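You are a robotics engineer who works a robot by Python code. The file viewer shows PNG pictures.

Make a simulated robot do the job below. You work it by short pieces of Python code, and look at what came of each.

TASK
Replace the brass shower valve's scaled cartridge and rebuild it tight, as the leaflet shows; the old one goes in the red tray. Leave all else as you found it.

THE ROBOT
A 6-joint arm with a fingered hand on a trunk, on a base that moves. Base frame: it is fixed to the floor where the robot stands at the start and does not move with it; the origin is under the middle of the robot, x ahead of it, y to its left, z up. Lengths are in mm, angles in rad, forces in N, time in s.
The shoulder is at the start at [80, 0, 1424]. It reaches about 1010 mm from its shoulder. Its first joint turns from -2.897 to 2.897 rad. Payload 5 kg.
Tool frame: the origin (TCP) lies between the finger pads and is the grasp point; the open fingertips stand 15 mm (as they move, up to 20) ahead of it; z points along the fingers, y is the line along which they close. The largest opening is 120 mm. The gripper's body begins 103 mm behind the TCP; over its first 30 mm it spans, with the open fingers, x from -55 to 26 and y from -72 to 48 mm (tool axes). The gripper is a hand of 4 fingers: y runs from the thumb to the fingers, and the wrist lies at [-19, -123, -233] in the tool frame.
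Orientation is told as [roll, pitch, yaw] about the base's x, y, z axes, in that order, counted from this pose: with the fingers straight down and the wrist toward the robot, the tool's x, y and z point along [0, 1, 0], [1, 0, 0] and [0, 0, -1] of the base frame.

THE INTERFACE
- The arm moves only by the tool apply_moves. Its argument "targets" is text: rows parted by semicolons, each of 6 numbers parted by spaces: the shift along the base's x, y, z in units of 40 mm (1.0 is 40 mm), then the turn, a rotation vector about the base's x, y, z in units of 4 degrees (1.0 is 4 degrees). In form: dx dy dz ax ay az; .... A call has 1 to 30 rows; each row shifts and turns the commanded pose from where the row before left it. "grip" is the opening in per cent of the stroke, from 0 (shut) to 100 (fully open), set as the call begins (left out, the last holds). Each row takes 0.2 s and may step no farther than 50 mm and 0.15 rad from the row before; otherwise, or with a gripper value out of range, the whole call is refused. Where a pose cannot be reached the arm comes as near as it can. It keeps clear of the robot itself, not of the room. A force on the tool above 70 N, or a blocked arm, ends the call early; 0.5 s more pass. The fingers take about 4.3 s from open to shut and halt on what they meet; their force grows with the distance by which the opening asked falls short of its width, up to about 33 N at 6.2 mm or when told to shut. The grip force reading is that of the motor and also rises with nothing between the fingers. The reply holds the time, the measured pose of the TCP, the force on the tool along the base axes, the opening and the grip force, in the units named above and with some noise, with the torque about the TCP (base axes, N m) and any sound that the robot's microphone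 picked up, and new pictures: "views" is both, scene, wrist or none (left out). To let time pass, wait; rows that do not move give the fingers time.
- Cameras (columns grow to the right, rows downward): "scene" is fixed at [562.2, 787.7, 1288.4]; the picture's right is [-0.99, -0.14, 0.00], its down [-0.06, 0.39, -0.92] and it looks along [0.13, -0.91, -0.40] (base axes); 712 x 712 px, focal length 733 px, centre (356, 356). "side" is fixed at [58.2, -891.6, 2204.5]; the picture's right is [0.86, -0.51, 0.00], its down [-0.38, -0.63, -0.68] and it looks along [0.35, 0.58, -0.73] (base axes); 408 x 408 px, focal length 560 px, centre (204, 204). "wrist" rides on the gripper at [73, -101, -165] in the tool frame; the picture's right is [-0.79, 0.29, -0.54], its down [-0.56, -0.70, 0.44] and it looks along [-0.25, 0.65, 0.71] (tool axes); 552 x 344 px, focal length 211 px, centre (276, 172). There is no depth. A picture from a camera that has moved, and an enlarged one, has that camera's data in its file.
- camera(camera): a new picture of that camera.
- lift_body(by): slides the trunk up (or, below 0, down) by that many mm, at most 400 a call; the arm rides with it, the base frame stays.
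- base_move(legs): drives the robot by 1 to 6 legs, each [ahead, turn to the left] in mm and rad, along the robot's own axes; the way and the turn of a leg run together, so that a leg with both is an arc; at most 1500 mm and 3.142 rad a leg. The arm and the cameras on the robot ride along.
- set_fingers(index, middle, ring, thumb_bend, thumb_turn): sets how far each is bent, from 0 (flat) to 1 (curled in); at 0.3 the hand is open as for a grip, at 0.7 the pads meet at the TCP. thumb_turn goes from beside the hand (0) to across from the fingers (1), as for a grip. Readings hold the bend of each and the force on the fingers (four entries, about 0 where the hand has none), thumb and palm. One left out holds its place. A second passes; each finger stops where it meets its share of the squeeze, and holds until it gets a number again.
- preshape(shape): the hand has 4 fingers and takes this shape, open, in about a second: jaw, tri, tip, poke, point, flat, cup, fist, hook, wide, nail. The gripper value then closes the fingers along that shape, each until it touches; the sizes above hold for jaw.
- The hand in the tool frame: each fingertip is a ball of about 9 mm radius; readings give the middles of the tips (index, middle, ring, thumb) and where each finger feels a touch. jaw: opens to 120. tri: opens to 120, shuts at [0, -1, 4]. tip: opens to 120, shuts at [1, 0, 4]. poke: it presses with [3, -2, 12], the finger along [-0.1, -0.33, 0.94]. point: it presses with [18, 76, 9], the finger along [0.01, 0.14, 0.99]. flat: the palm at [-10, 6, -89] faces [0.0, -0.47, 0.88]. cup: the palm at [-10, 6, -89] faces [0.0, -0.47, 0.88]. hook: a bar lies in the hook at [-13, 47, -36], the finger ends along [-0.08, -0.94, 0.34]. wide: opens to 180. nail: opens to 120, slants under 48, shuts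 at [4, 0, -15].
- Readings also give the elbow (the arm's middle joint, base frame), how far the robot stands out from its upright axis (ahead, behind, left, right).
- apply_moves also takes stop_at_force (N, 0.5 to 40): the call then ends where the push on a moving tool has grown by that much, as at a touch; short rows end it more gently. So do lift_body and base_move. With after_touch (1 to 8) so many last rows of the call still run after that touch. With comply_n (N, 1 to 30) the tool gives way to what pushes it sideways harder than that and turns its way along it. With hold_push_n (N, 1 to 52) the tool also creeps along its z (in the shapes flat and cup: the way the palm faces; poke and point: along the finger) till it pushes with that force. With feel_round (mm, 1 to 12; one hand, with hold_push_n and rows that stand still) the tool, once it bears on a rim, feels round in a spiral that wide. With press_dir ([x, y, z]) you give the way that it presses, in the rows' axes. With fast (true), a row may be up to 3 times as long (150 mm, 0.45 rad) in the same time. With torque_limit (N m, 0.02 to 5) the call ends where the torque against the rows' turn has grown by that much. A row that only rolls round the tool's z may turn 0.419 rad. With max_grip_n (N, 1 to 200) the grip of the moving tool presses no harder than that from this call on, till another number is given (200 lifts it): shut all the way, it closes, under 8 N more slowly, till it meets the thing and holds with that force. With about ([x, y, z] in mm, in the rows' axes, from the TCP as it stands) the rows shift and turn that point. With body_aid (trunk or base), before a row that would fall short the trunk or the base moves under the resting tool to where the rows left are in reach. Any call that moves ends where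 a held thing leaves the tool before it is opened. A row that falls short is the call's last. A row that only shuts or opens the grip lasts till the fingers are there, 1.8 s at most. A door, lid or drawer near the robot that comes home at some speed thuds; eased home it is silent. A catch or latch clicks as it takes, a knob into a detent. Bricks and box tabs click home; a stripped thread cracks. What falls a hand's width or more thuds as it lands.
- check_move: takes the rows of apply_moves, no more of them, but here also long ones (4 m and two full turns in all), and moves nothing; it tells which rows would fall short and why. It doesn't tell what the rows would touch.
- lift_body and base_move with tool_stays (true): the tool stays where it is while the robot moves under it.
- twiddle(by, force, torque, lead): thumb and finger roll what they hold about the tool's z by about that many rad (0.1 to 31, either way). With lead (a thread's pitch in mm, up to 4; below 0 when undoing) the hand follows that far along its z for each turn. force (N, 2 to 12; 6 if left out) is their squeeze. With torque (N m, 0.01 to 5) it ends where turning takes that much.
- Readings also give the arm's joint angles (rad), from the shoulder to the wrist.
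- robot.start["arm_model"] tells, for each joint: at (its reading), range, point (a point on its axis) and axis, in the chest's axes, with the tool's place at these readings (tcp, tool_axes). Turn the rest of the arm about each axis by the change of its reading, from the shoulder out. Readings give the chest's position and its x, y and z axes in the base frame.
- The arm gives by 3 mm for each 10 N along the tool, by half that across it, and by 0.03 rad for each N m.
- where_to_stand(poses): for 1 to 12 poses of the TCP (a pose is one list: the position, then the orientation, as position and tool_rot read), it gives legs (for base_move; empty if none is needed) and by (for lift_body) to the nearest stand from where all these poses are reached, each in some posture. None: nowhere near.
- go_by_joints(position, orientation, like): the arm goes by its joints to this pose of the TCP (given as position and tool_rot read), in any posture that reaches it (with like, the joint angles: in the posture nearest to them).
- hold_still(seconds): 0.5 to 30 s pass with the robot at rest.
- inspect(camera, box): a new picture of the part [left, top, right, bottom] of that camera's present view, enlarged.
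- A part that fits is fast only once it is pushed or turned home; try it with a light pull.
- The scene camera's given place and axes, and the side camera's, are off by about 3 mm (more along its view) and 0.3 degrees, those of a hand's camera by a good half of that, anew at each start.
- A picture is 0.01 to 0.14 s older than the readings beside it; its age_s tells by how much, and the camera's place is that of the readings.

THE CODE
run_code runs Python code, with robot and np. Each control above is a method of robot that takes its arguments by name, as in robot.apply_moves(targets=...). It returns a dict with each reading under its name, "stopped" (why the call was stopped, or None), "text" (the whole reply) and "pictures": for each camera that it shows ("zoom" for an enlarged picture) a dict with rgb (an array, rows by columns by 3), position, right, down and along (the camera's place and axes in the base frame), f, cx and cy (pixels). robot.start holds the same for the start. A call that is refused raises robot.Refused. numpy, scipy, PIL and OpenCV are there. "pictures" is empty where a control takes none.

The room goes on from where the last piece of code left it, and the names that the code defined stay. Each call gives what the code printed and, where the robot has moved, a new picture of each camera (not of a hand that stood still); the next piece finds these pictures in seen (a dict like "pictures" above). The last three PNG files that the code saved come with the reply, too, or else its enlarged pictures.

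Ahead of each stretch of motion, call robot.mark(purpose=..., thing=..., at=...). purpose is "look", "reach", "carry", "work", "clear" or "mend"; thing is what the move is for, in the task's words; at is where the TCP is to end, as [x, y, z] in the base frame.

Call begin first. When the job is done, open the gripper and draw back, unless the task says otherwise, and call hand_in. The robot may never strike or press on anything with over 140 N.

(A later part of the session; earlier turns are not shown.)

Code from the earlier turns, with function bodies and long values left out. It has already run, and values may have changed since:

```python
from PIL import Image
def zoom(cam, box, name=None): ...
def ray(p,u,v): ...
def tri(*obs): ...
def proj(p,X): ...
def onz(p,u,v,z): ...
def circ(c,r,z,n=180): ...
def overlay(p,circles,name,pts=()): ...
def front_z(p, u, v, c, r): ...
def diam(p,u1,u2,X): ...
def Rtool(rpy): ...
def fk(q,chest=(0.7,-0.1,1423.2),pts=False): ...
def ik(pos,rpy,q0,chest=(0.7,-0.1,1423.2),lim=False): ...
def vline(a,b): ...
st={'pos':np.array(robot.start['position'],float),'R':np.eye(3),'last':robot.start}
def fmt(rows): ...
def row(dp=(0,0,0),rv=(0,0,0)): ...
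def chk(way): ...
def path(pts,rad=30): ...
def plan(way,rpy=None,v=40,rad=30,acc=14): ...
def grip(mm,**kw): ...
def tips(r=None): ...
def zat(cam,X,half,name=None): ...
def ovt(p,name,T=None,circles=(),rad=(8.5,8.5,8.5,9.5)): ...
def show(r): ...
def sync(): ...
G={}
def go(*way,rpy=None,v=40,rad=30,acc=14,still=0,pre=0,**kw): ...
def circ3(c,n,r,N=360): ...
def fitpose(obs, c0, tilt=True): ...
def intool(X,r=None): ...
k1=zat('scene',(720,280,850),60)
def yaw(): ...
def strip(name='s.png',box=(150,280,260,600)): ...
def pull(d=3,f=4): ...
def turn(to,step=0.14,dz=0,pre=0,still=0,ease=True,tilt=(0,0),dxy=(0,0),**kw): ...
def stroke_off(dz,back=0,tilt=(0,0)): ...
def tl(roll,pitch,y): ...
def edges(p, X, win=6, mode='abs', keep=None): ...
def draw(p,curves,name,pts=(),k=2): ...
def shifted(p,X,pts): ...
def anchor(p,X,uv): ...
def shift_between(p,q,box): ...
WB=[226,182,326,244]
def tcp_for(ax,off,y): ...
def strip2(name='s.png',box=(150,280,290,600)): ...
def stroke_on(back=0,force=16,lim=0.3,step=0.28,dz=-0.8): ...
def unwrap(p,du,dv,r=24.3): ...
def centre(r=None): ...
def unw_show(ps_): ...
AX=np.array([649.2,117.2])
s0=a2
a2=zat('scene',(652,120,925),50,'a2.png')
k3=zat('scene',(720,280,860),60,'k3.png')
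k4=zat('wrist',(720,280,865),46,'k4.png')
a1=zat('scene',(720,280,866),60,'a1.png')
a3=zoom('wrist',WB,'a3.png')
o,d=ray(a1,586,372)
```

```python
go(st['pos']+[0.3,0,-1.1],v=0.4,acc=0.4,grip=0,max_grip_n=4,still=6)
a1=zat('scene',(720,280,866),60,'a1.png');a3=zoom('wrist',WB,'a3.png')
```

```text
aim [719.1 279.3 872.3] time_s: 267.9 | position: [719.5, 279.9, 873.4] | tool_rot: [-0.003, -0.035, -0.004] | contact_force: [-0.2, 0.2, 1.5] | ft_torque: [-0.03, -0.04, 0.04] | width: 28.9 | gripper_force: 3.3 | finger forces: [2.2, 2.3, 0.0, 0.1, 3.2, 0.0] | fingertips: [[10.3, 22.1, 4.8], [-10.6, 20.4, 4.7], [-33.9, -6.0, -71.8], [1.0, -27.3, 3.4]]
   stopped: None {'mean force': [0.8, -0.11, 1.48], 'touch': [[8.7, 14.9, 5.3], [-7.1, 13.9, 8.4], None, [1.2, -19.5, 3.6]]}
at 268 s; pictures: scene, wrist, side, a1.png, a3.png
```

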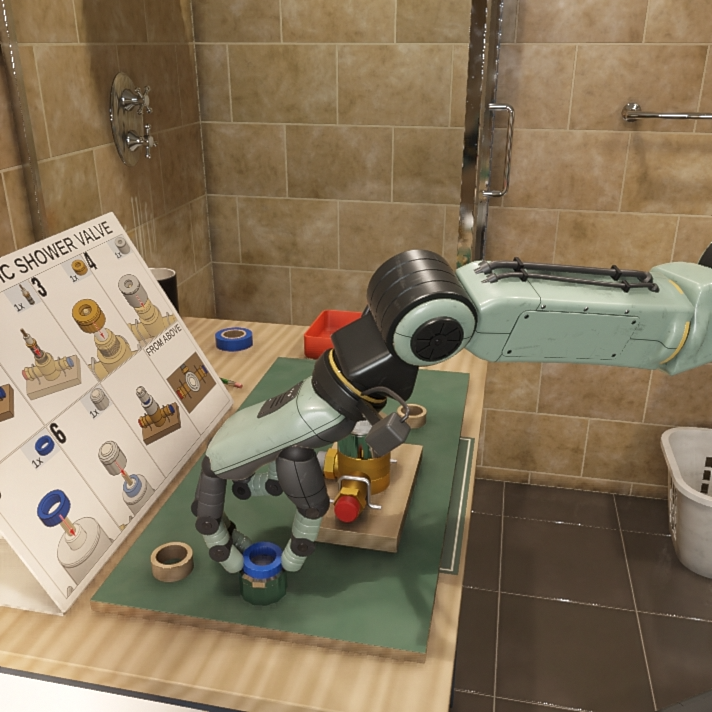

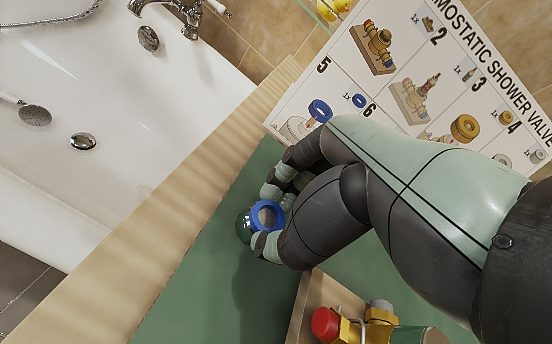

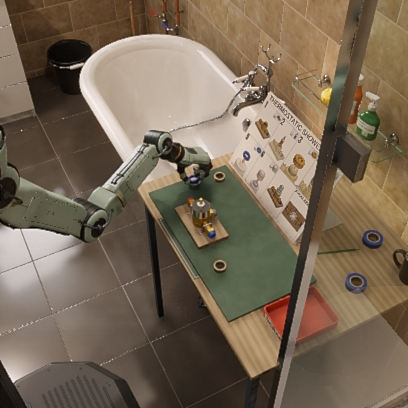

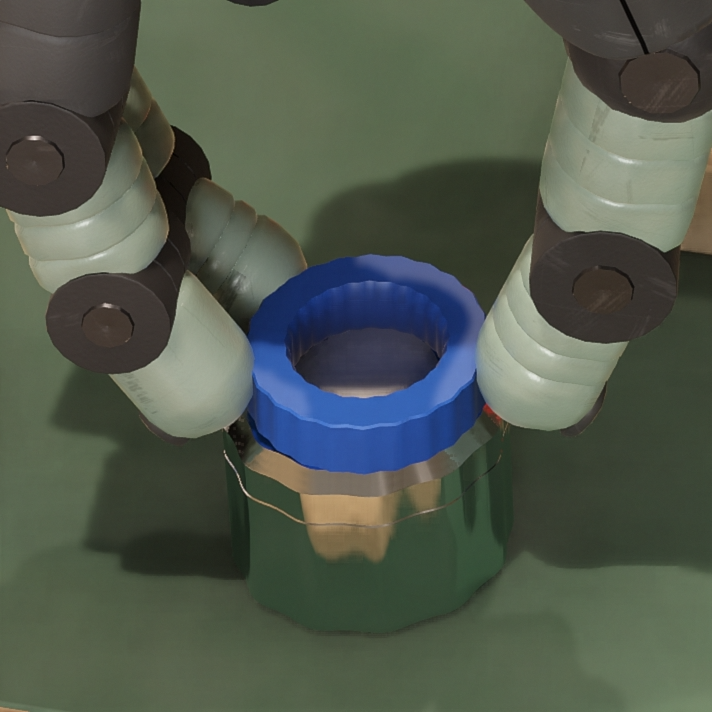

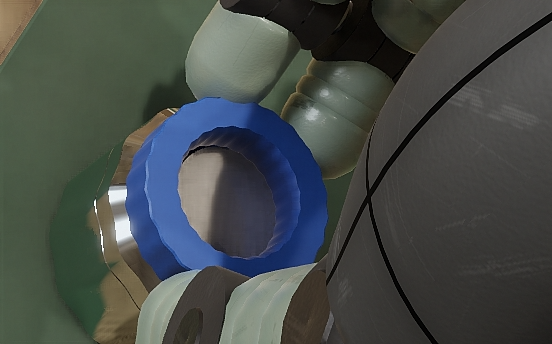

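```python
ring_ref=a3
robot.mark(purpose='carry',thing='blue ring',at=[651,117.5,940])
go(st['pos']+[0,0,14],v=4,acc=2)
a1=zat('scene',(720,280,866),60,'a1.png');a3=zoom('wrist',WB,'a3.png')
```

```text
aim [719.1 279.3 886.3] time_s: 269.2 | position: [719.1, 279.5, 885.5] | tool_rot: [-0.001, -0.034, -0.004] | contact_force: [0.2, -0.2, 0.3] | ft_torque: [-0.01, -0.02, -0.02] | width: 28.9 | gripper_force: 2.9 | finger forces: [2.0, 1.4, 0.0, 0.0, 3.3, 0.0] | fingertips: [[10.3, 22.1, 4.8], [-10.6, 20.4, 4.7], [-33.9, -6.0, -71.8], [1.0, -27.3, 3.4]]
   stopped: None {'touch': [[8.8, 15.1, 4.4], [-8.0, 14.1, 5.4], None, [1.3, -19.5, 4.1]]}
at 269 s; pictures: scene, wrist, side, a1.png, a3.png
```

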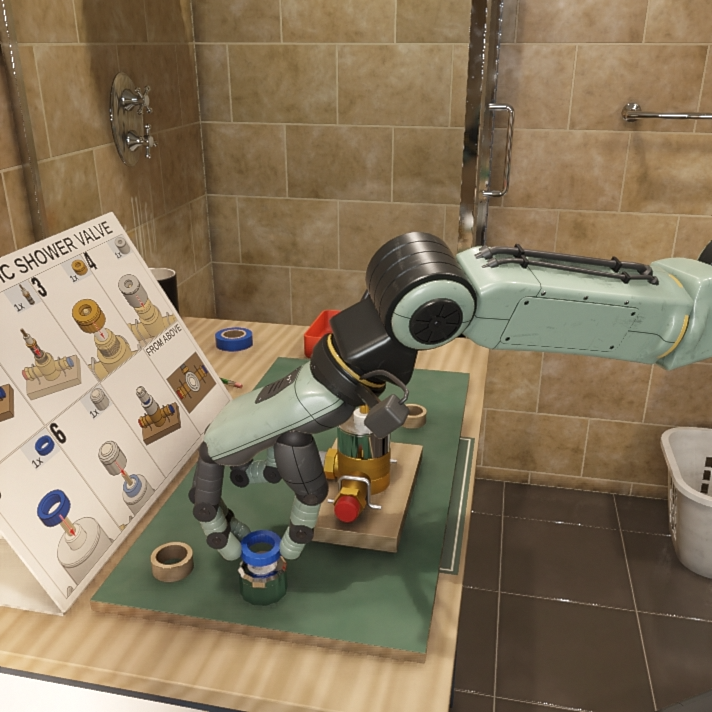

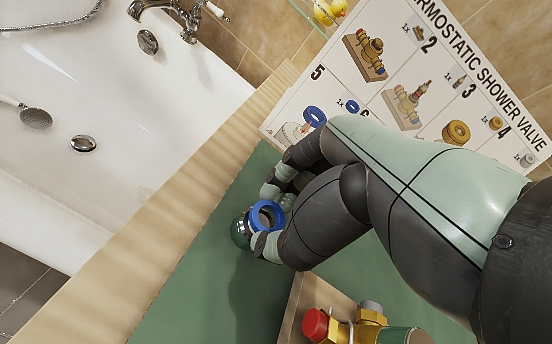

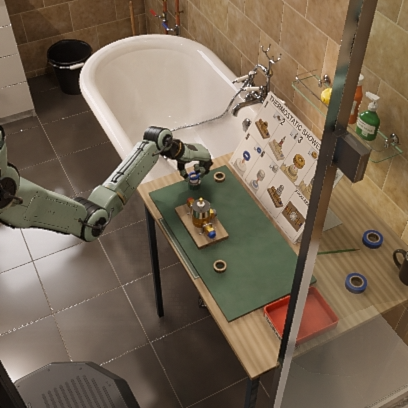

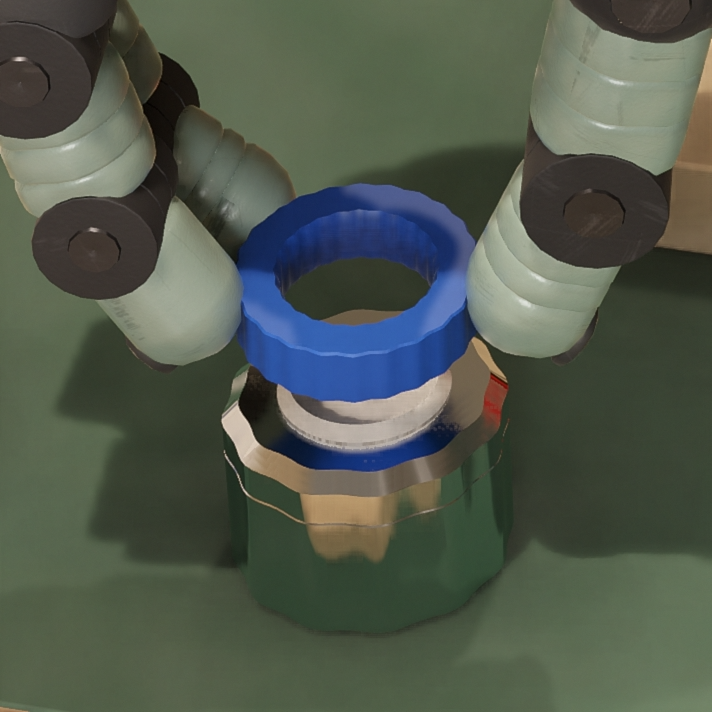

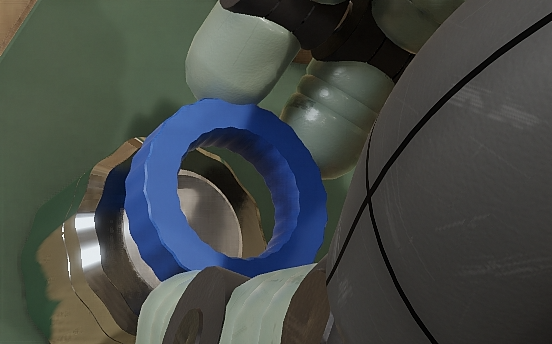

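```python
go((719.1,279.3,980),(650.4,117.4,1006),(650.4,117.4,952),rad=28,acc=7,v=30)
a2=zat('scene',(652,120,925),50,'a2.png');a3=zoom('wrist',WB,'a3.png');a4=zat('side',(650,117,935),17)
Image.fromarray(a4['rgb']).resize((816,816),Image.LANCZOS).save('a4.png');print(centre())
```

```text
aim [650.4 117.4 952. ] time_s: 272.3 | position: [646.2, 116.9, 951.7] | tool_rot: [0.001, -0.027, -0.001] | contact_force: [0.2, 0.2, 0.0] | ft_torque: [-0.06, -0.02, -0.01] | width: 26.9 | gripper_force: 2.8 | finger forces: [2.0, 1.3, 0.0, 0.0, 3.0, 0.0] | fingertips: [[10.3, 22.1, 4.8], [-10.6, 20.4, 4.7], [-33.6, -7.5, -72.7], [-0.3, -27.7, 4.2]]
   stopped: None {'touch': [[8.0, 15.0, 5.0], [-7.7, 14.1, 5.1], None, [1.8, -19.3, 4.3]]}
(array([ 1.07, -1.46]), np.float64(17.85775920896683), array([644.85, 117.97]))
at 272 s; pictures: scene, wrist, side, a2.png, a3.png, a4.png
```

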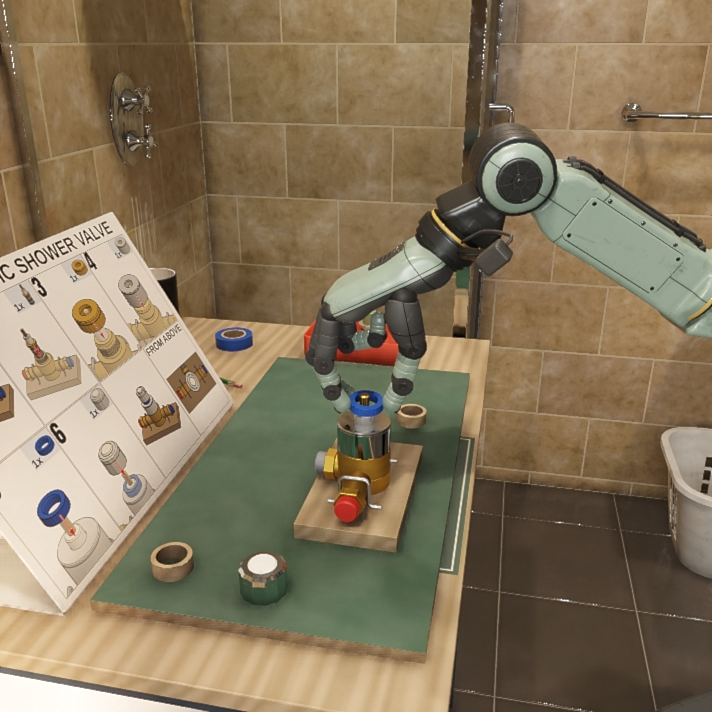

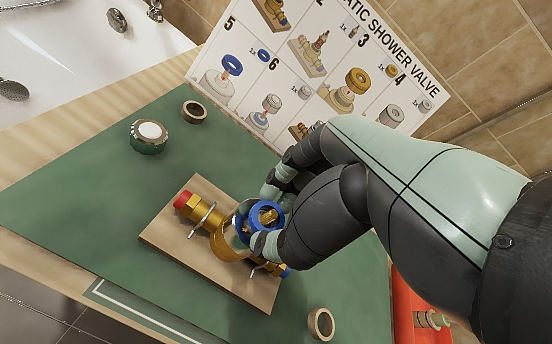

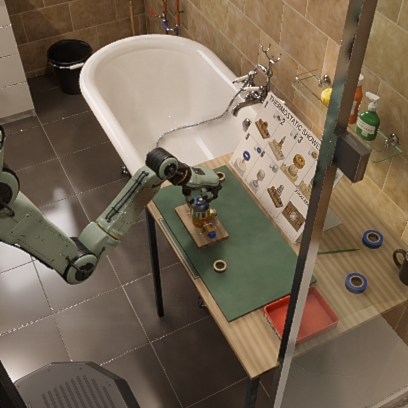

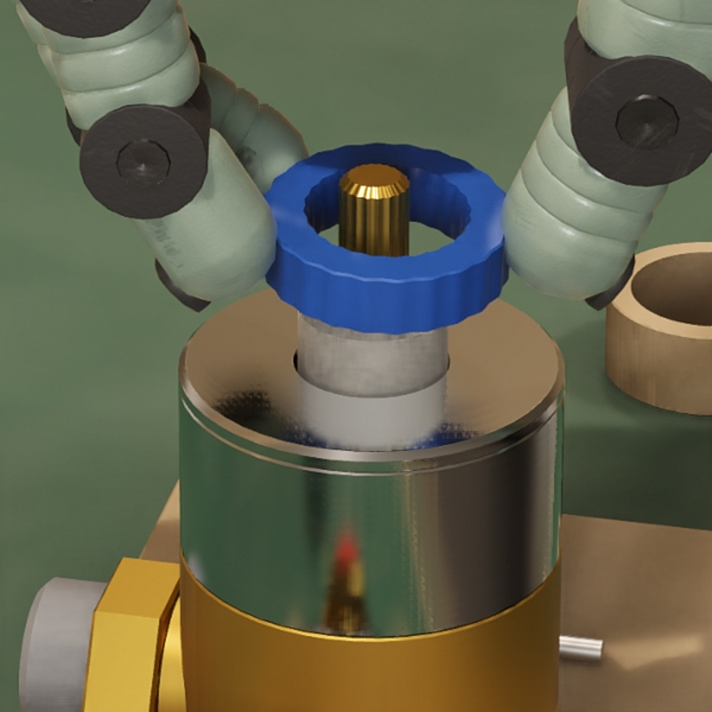

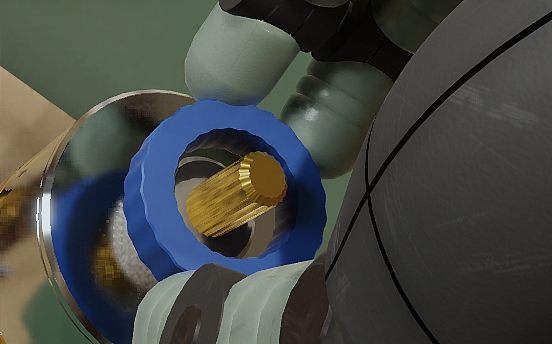

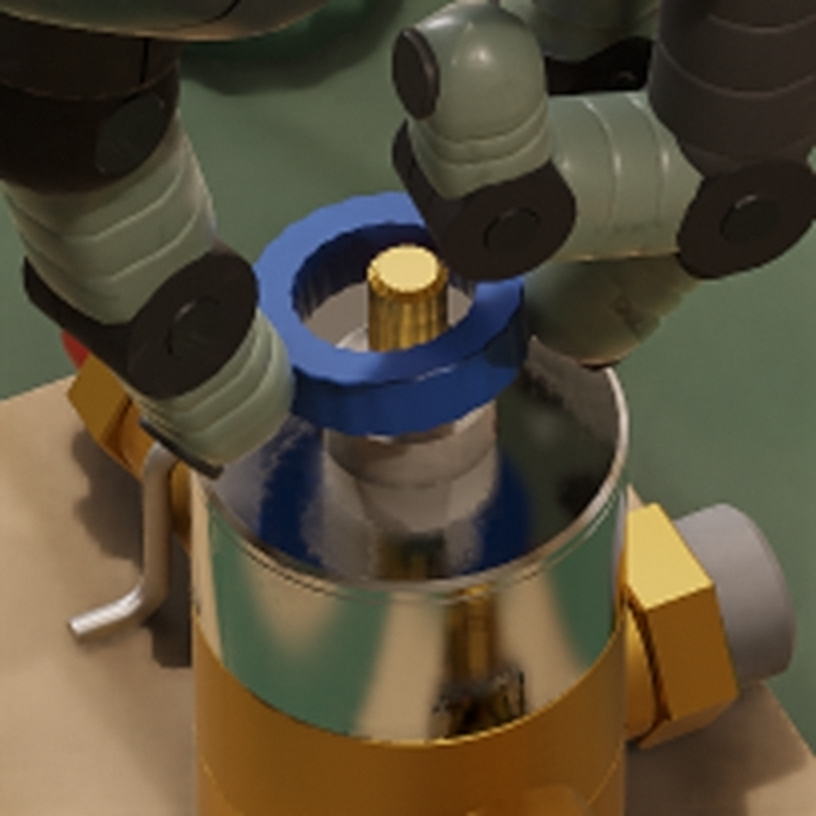

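```python
S1=np.array([649.2,117.2,954.6])
q2=anchor(a2,S1,(375,175));q3=anchor(a3,S1,(268,179));q4=anchor(a4,S1,(204,134))
print(tri((q2,387.5,211),(q3,237,193)),tri((q2,387.5,211),(q4,193,143.7)),tri((q2,387.5,211),(q3,237,193),(q4,193,143.7)))
print(a3['position']-Rtool(st['last']['tool_rot'])@np.array([73.1,-101,-165.3]))
```

```text
(array([646.8, 119.7, 950. ]), [0.3, 0.3]) (array([647.1, 119.3, 950.1]), [0.1, 0.1]) (array([647. , 119.5, 949.9]), [0.2, 0.4, 0.3])
[648.35 116.26 951.11]
at 272 s; pictures: none, as the robot has not moved
```

```python
go((652.0,115.6,950.5),(652.0,115.6,935),v=1.6,acc=1.6,rad=1,stop_at_force=1.8)
a2=zat('scene',(652,120,925),50,'a2.png');a3=zoom('wrist',WB,'a3.png')
```

```text
aim [652.  115.6 943.3] time_s: 274.5 | position: [651.2, 114.8, 943.3] | tool_rot: [-0.001, -0.028, -0.001] | contact_force: [-0.4, 0.0, 0.1] | ft_torque: [0.01, 0.03, -0.01] | width: 27.0 | gripper_force: 4.0 | finger forces: [1.9, 1.1, 0.0, 0.0, 3.4, 0.0] | fingertips: [[10.6, 21.3, 5.6], [-10.8, 20.8, 4.5], [-33.6, -7.5, -72.7], [-0.3, -27.7, 4.2]]
   stopped: stopped in row 8: the force on the tool changed by as much as was asked; the commanded pose now lies on the row's line, as far along as the tool got {'touch': [[9.1, 14.6, 4.4], [-7.3, 13.0, 5.0], None, [1.0, -20.5, 4.5]], 'stopped in row 8': "the force on the tool changed by as much as was asked; the commanded pose now lies on the row's line, as far along as the tool got"}
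at 275 s; pictures: scene, wrist, side, a2.png, a3.png
```

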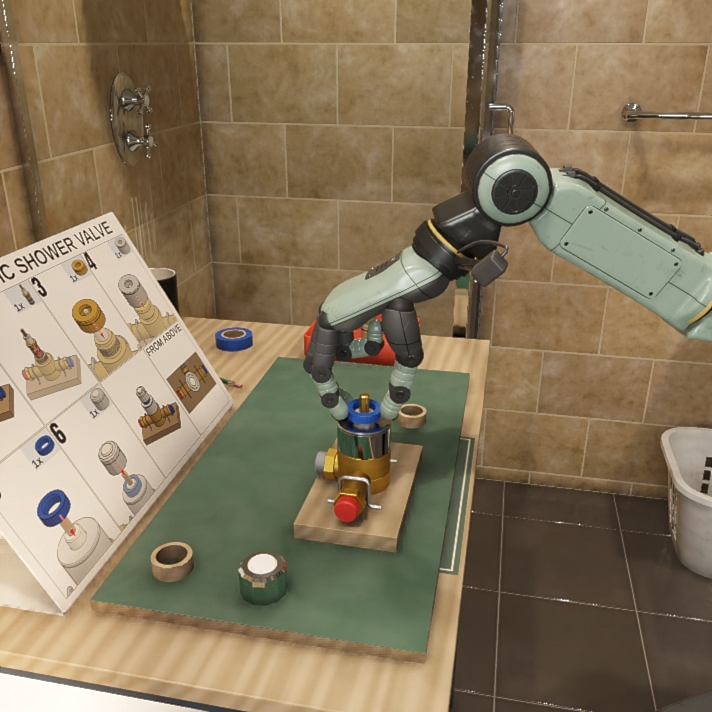

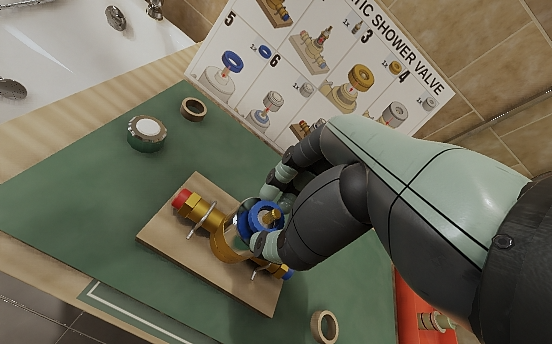

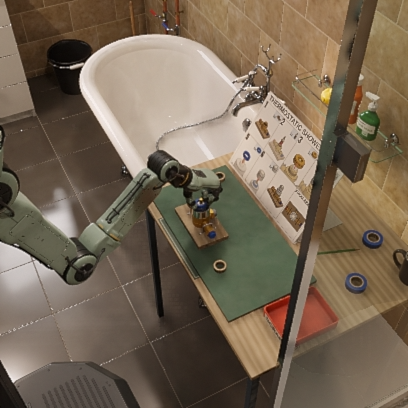

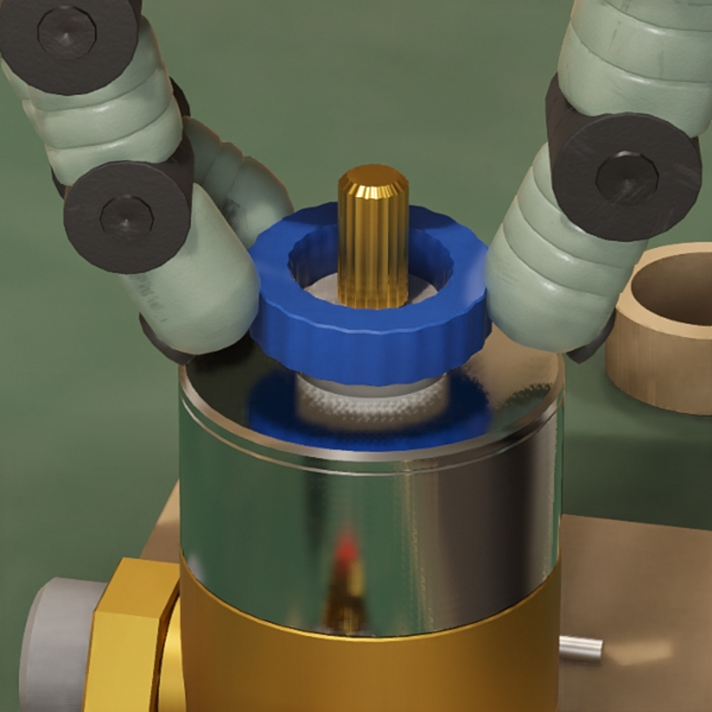

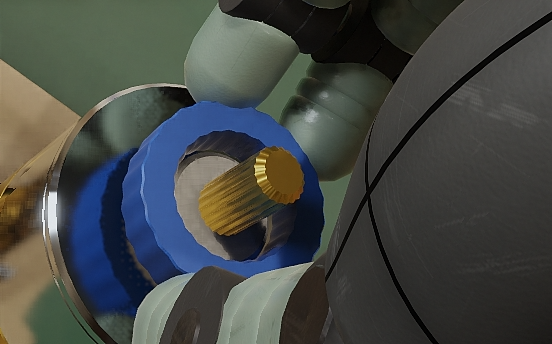

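```python
q2=anchor(a2,S1,(373.5,175));q3=anchor(a3,S1,(283,174))
c=tri((q2,372,269),(q3,235,195));print(c)
d=np.clip(S1[:2]-c[0][:2],-1,1)*0.6
p=st['pos']+np.r_[d,-0.5]
go(p,(p[0],p[1],936),v=1.2,acc=1.2,rad=0.3,stop_at_force=2.5)
a2=zat('scene',(652,120,925),50,'a2.png');a3=zoom('wrist',WB,'a3.png')
```

```text
(array([649.5, 118.2, 940.2]), [0.5, 0.5])
aim [651.82 115.   938.8 ] time_s: 276.6 | position: [651.2, 114.9, 938.8] | tool_rot: [0.001, -0.028, -0.001] | contact_force: [-1.1, -0.6, 0.7] | ft_torque: [0.01, 0.0, 0.02] | width: 26.9 | gripper_force: 3.1 | finger forces: [3.0, 1.1, 0.0, 0.0, 3.7, 0.1] | fingertips: [[10.1, 22.0, 4.7], [-10.9, 21.1, 6.2], [-33.6, -7.5, -72.7], [-0.8, -27.8, 3.9]]
   stopped: stopped in row 7: the force on the tool changed by as much as was asked; the commanded pose now lies on the row's line, as far along as the tool got {'touch': [[9.5, 17.5, 8.1], [-6.7, 14.0, 5.4], None, [0.1, -19.1, 4.5]], 'stopped in row 7': "the force on the tool changed by as much as was asked; the commanded pose now lies on the row's line, as far along as the tool got"}
at 277 s; pictures: scene, wrist, side, a2.png, a3.png
```

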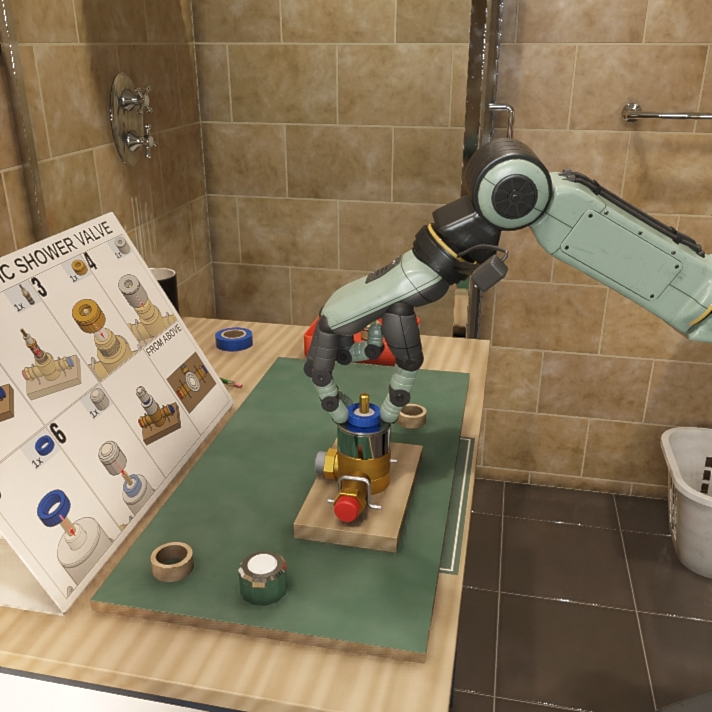

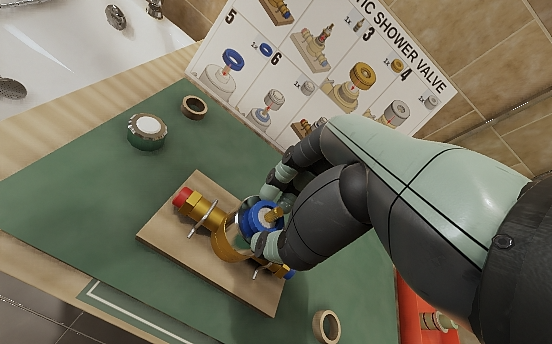

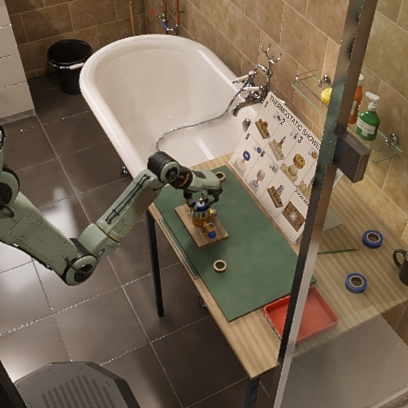

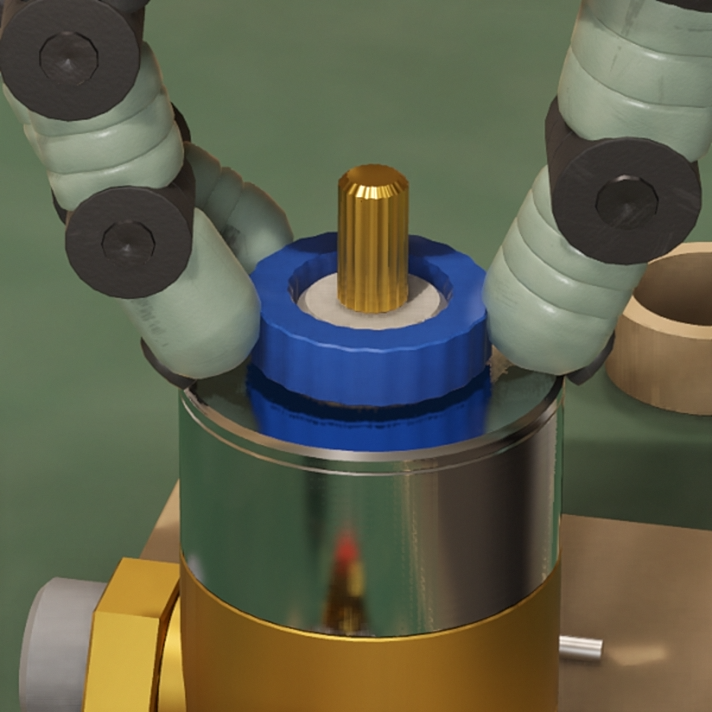

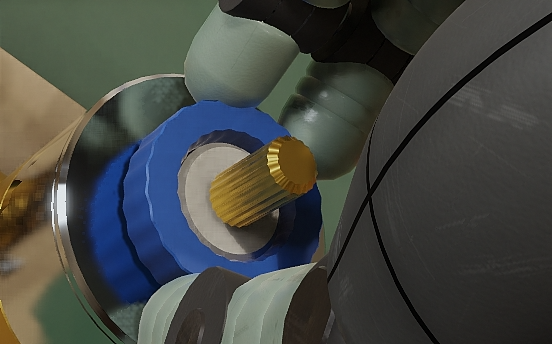

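```python
robot.mark(purpose='clear',thing='blue ring',at=[651,116,985])
go(st['pos']+[0,0,3],v=1,acc=0.5,pre=1,grip=56/1.2)
a2=zat('scene',(652,120,935),60,'a2.png');a3=zoom('wrist',WB,'a3.png')
k5=zat('scene',(720,280,850),60);k6=zat('wrist',(720,280,860),46,'k6.png')
print(shift_between(k1,k5,(200,220,500,560)))
print(shift_between(G['ring']['scene0'],a2,(200,470,510,690)),shift_between(G['ring']['scene0'],a2,(250,385,456,470)))
```

```text
aim [651.82 115.   941.8 ] time_s: 279.0 | position: [650.2, 115.3, 942.1] | tool_rot: [-0.001, -0.028, -0.001] | contact_force: [0.3, 1.1, -0.1] | ft_torque: [0.03, -0.01, 0.01] | width: 55.2 | gripper_force: 0.0 | finger forces: [0.0, 0.1, 0.0, 0.1, 0.0, 0.0] | fingertips: [[11.3, 37.1, 5.0], [-11.3, 36.9, 4.9], [-33.0, -7.5, -64.9], [-0.1, -38.5, 3.5]]
(np.int64(10), np.int64(-2), 0.96)
(np.int64(14), np.int64(-5), 0.85) (np.int64(14), np.int64(-6), 0.79)
at 279 s; pictures: scene, wrist, side, a2.png, a3.png, k6.png
```

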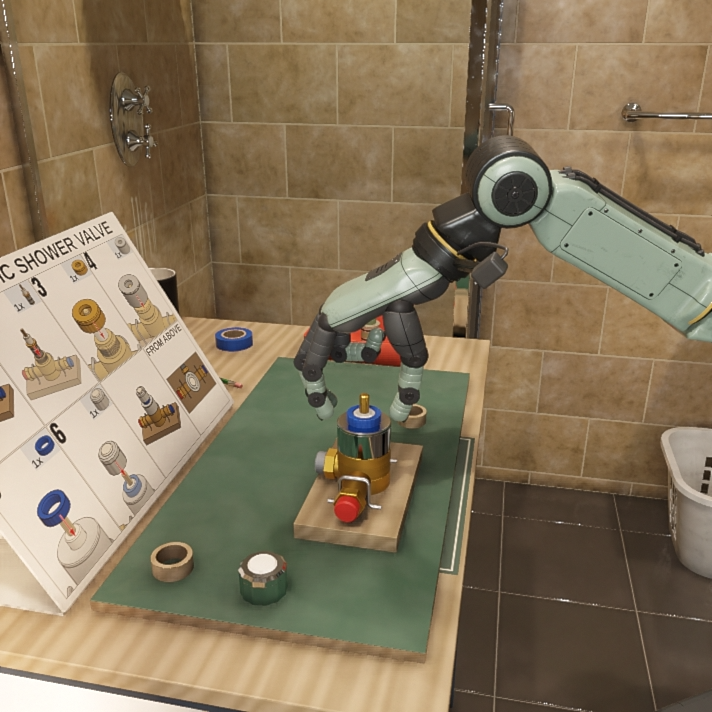

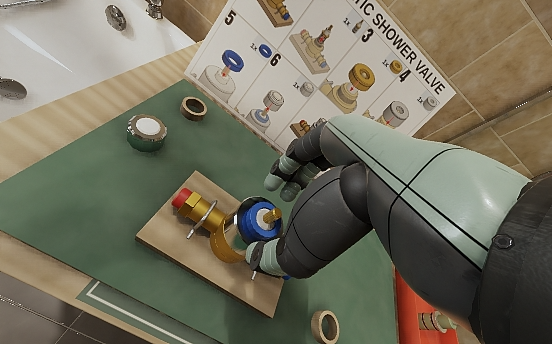

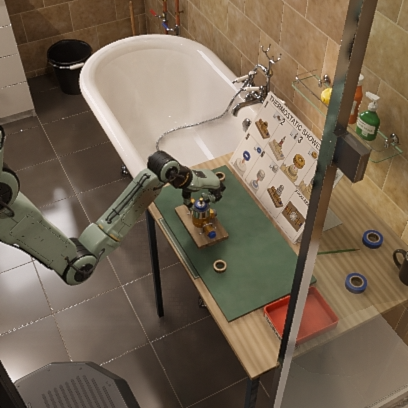

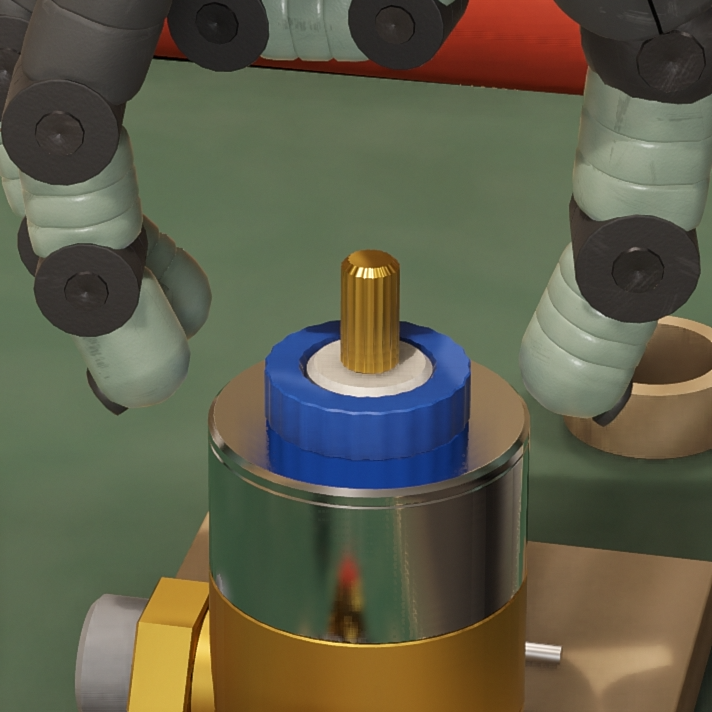

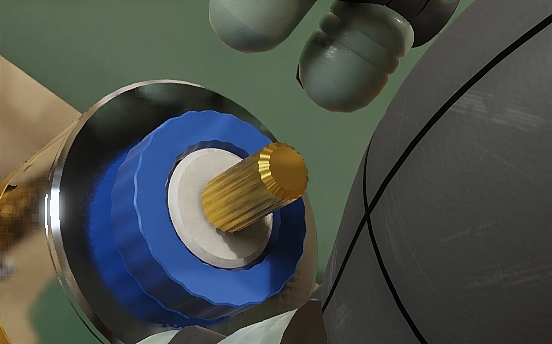

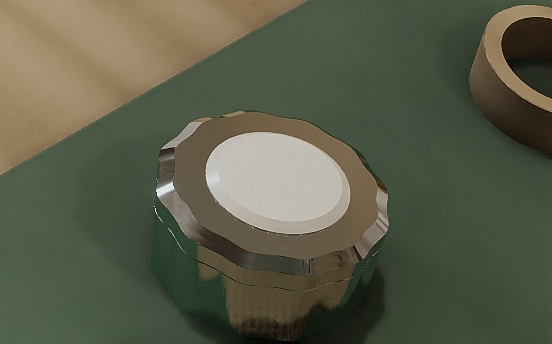

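```python
st['pos']+=np.array([-0.8,0,0])
robot.mark(purpose='reach',thing='knob',at=[718.3,279.2,852.5])
go((651,115.3,1003),(718.3,279.2,985),(718.3,279.2,852.5),rpy=[0.003,0,0.002],rad=34,acc=10,v=36,grip=60/1.2)
a1=zat('scene',(720,280,850),60,'a1.png');a3=zoom('wrist',WB,'a3.png')
```

```text
aim [718.3 279.2 852.5] time_s: 282.0 | position: [719.3, 276.9, 853.5] | tool_rot: [0.0, -0.002, -0.004] | contact_force: [0.6, 0.5, 0.4] | ft_torque: [-0.02, -0.01, 0.0] | width: 58.6 | gripper_force: 0.1 | finger forces: [0.1, 0.0, 0.0, 0.0, 0.0, 0.0] | fingertips: [[11.9, 39.0, 5.0], [-11.2, 38.6, 4.9], [-33.0, -7.5, -64.9], [-0.5, -39.6, 3.2]]
at 282 s; pictures: scene, wrist, side, a1.png, a3.png
```

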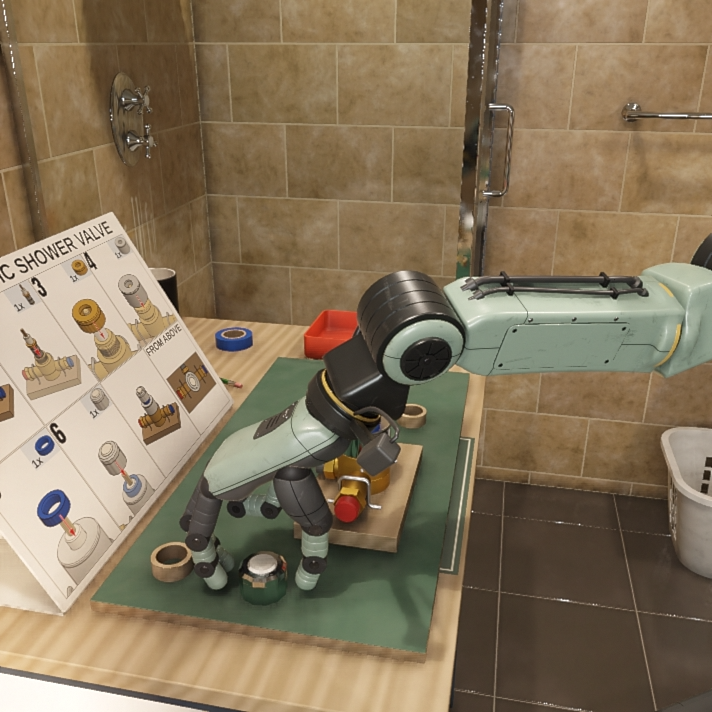

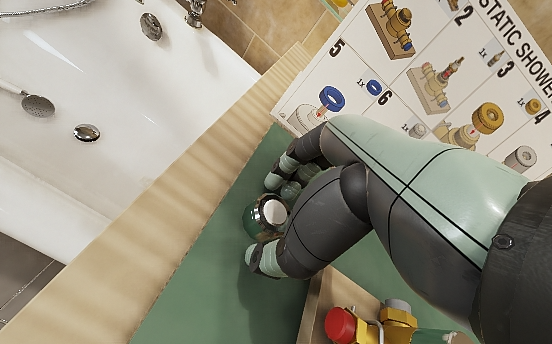

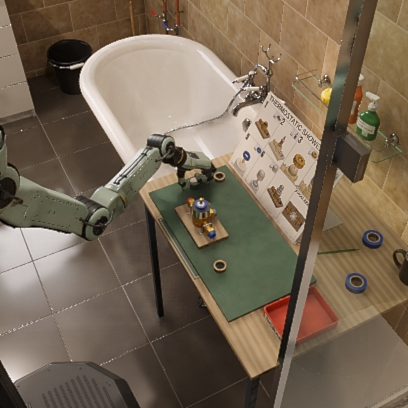

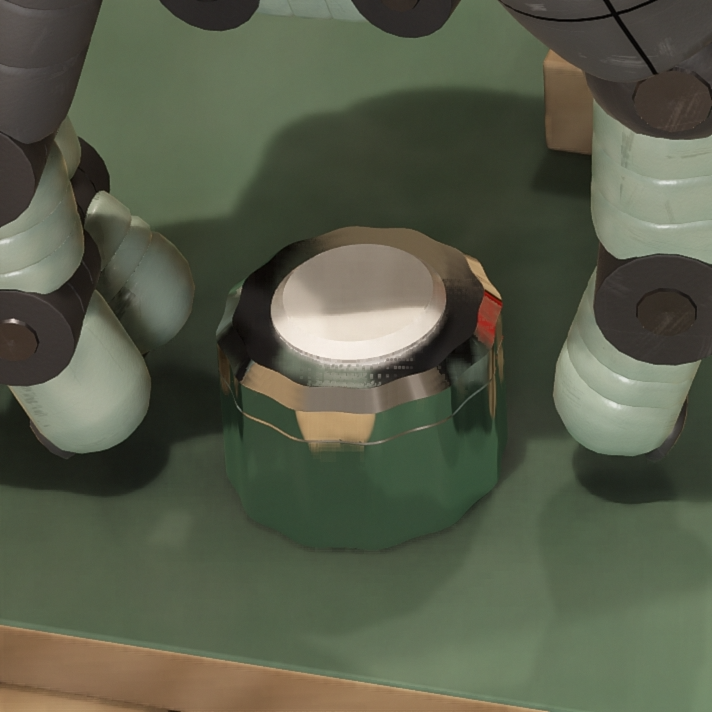

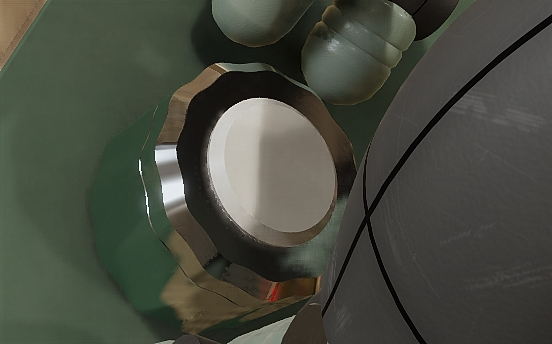

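```python
print(intool(onz(a3,278,165,862.5)),intool(onz(G['knob']['wrist'],302,156,964.6),G['knob']['r']))
st['pos']+=np.array([0.3,-1.0,0])
r=go((718.4,279.4,852.3),grip=0,max_grip_n=20,still=7);print(centre())
kn_ref=zoom('wrist',WB,'r0.png');kn_r=st['last']
T=tcp_for(AX,(0.3,-1.0),0);print(T)
robot.mark(purpose='carry',thing='knob',at=[*T,955])
go((718.4,279.4,990),(*T,1012),(*T,982),rad=26,acc=8,v=34)
a2=zat('scene',(652,120,955),50,'a2.png');a3=zoom('wrist',WB,'a3.png');a4=zat('side',(650,117,955),17)
Image.fromarray(a4['rgb']).resize((816,816),Image.LANCZOS).save('a4.png');print(centre())
```

```text
[ 3.7 -0.7 -9. ] [ 1.5  -0.52 -9.4 ]
aim [718.4 279.4 852.3] time_s: 284.0 | position: [718.3, 279.3, 850.6] | tool_rot: [0.0, -0.004, -0.004] | contact_force: [0.9, 0.0, -0.1] | ft_torque: [0.04, 0.01, -0.01] | width: 31.9 | gripper_force: 19.4 | finger forces: [9.8, 9.0, 0.0, 0.0, 18.7, 0.1] | fingertips: [[11.5, 22.6, 4.0], [-11.6, 23.0, 3.8], [-32.3, -7.2, -74.7], [0.2, -29.1, 3.3]]
   stopped: None {'mean force': [0.18, 0.07, 0.2], 'touch': [[9.1, 16.9, 4.2], [-9.2, 16.7, 3.1], None, [0.3, -21.8, 3.2]]}
(array([ 0.15, -1.42]), np.float64(20.38539486934378), array([716.9 , 279.45]))
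[650.2 116.9]
aim [650.2 116.9 982. ] time_s: 287.0 | position: [652.8, 116.7, 980.6] | tool_rot: [0.002, 0.0, 0.007] | contact_force: [0.2, 0.7, -1.8] | ft_torque: [0.0, 0.02, -0.02] | width: 31.8 | gripper_force: 19.8 | finger forces: [9.9, 8.9, 0.0, 0.1, 18.7, 0.0] | fingertips: [[11.5, 22.6, 4.0], [-11.6, 23.0, 3.8], [-33.6, -5.1, -77.4], [0.2, -29.1, 3.3]]
   stopped: None {'touch': [[8.3, 17.3, 4.7], [-8.8, 16.8, 4.3], None, [0.4, -22.7, 3.6]]}
(array([ 0.3, -1.9]), np.float64(20.79928208750742), array([650.9, 117. ]))
at 287 s; pictures: scene, wrist, side, a2.png, a3.png, a4.png
```

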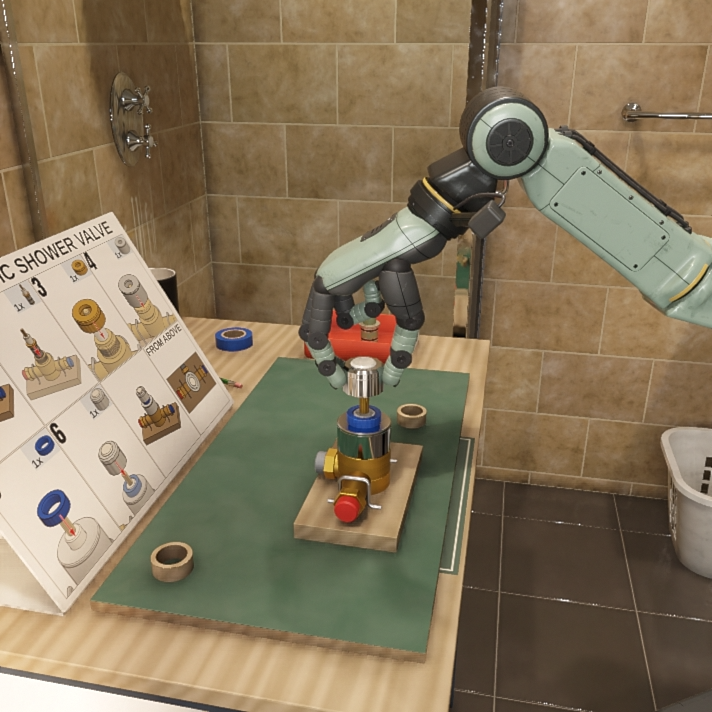

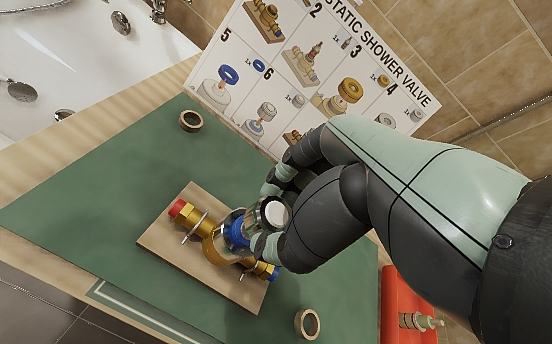

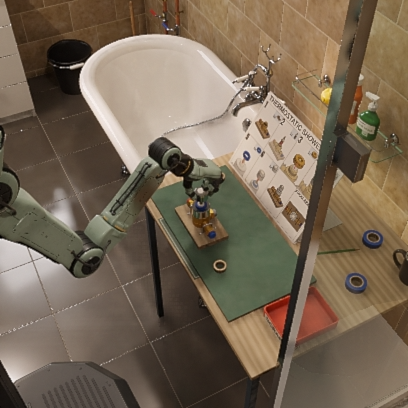

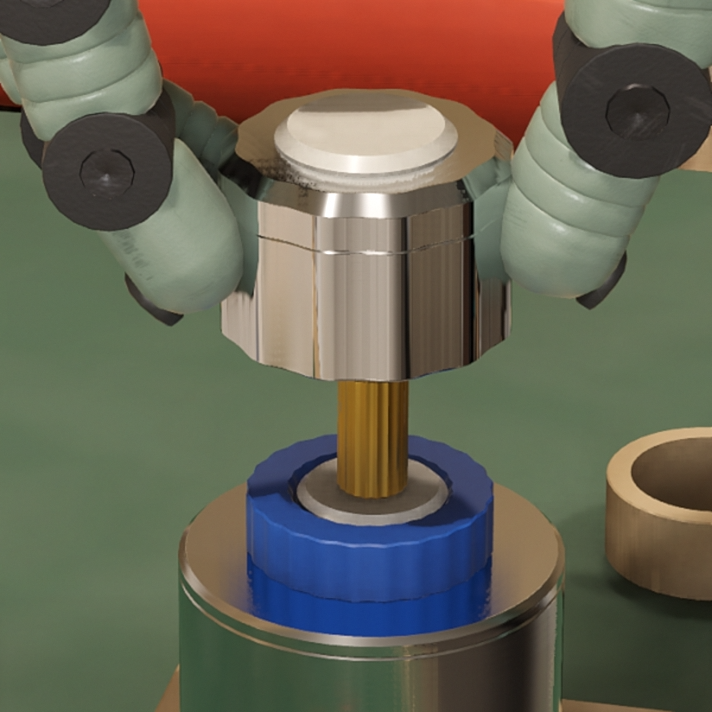

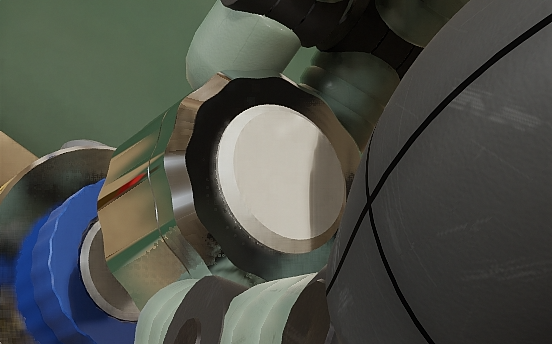

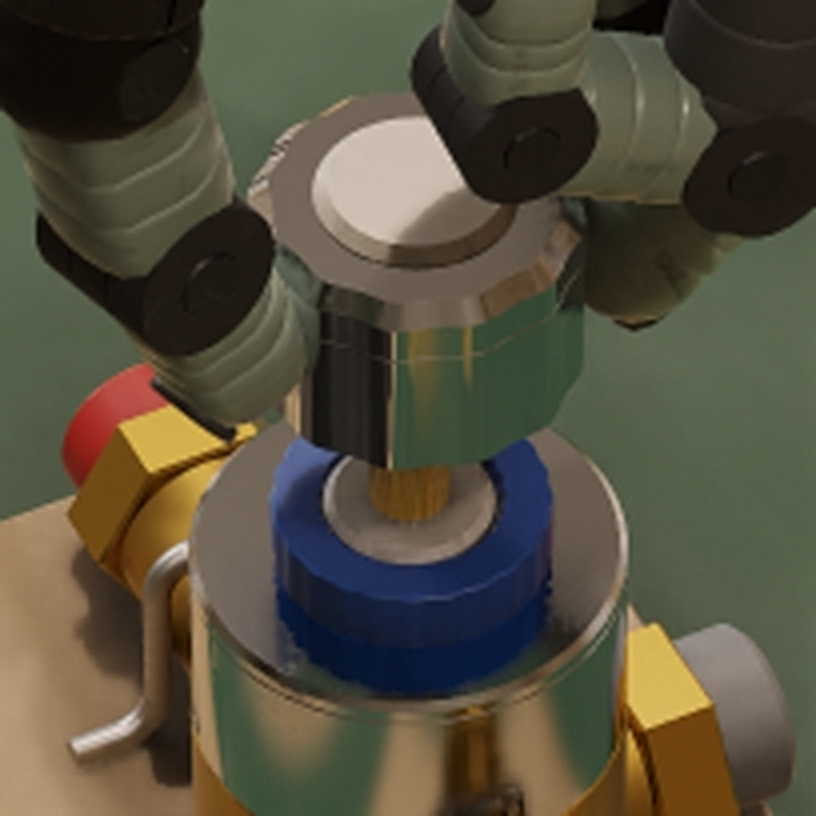

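```python
r=go((649.6,116.9,980),(649.6,116.9,960),v=2,acc=2,rad=1,stop_at_force=4)
a2=zat('scene',(652,120,945),50,'a2.png');a3=zoom('wrist',WB,'a3.png')
```

```text
aim [649.6 116.9 960. ] time_s: 289.8 | position: [650.3, 117.1, 959.5] | tool_rot: [0.002, 0.0, 0.007] | contact_force: [0.3, -0.7, -0.8] | ft_torque: [0.02, 0.0, 0.01] | width: 31.8 | gripper_force: 20.6 | finger forces: [10.4, 9.6, 0.0, 0.0, 19.1, 0.0] | fingertips: [[11.5, 22.6, 4.0], [-11.6, 23.0, 3.8], [-33.6, -5.1, -77.4], [0.2, -29.1, 3.3]]
   stopped: None {'touch': [[8.5, 17.1, 5.3], [-9.0, 16.8, 3.8], None, [0.0, -21.5, 3.1]]}
at 290 s; pictures: scene, wrist, side, a2.png, a3.png
```

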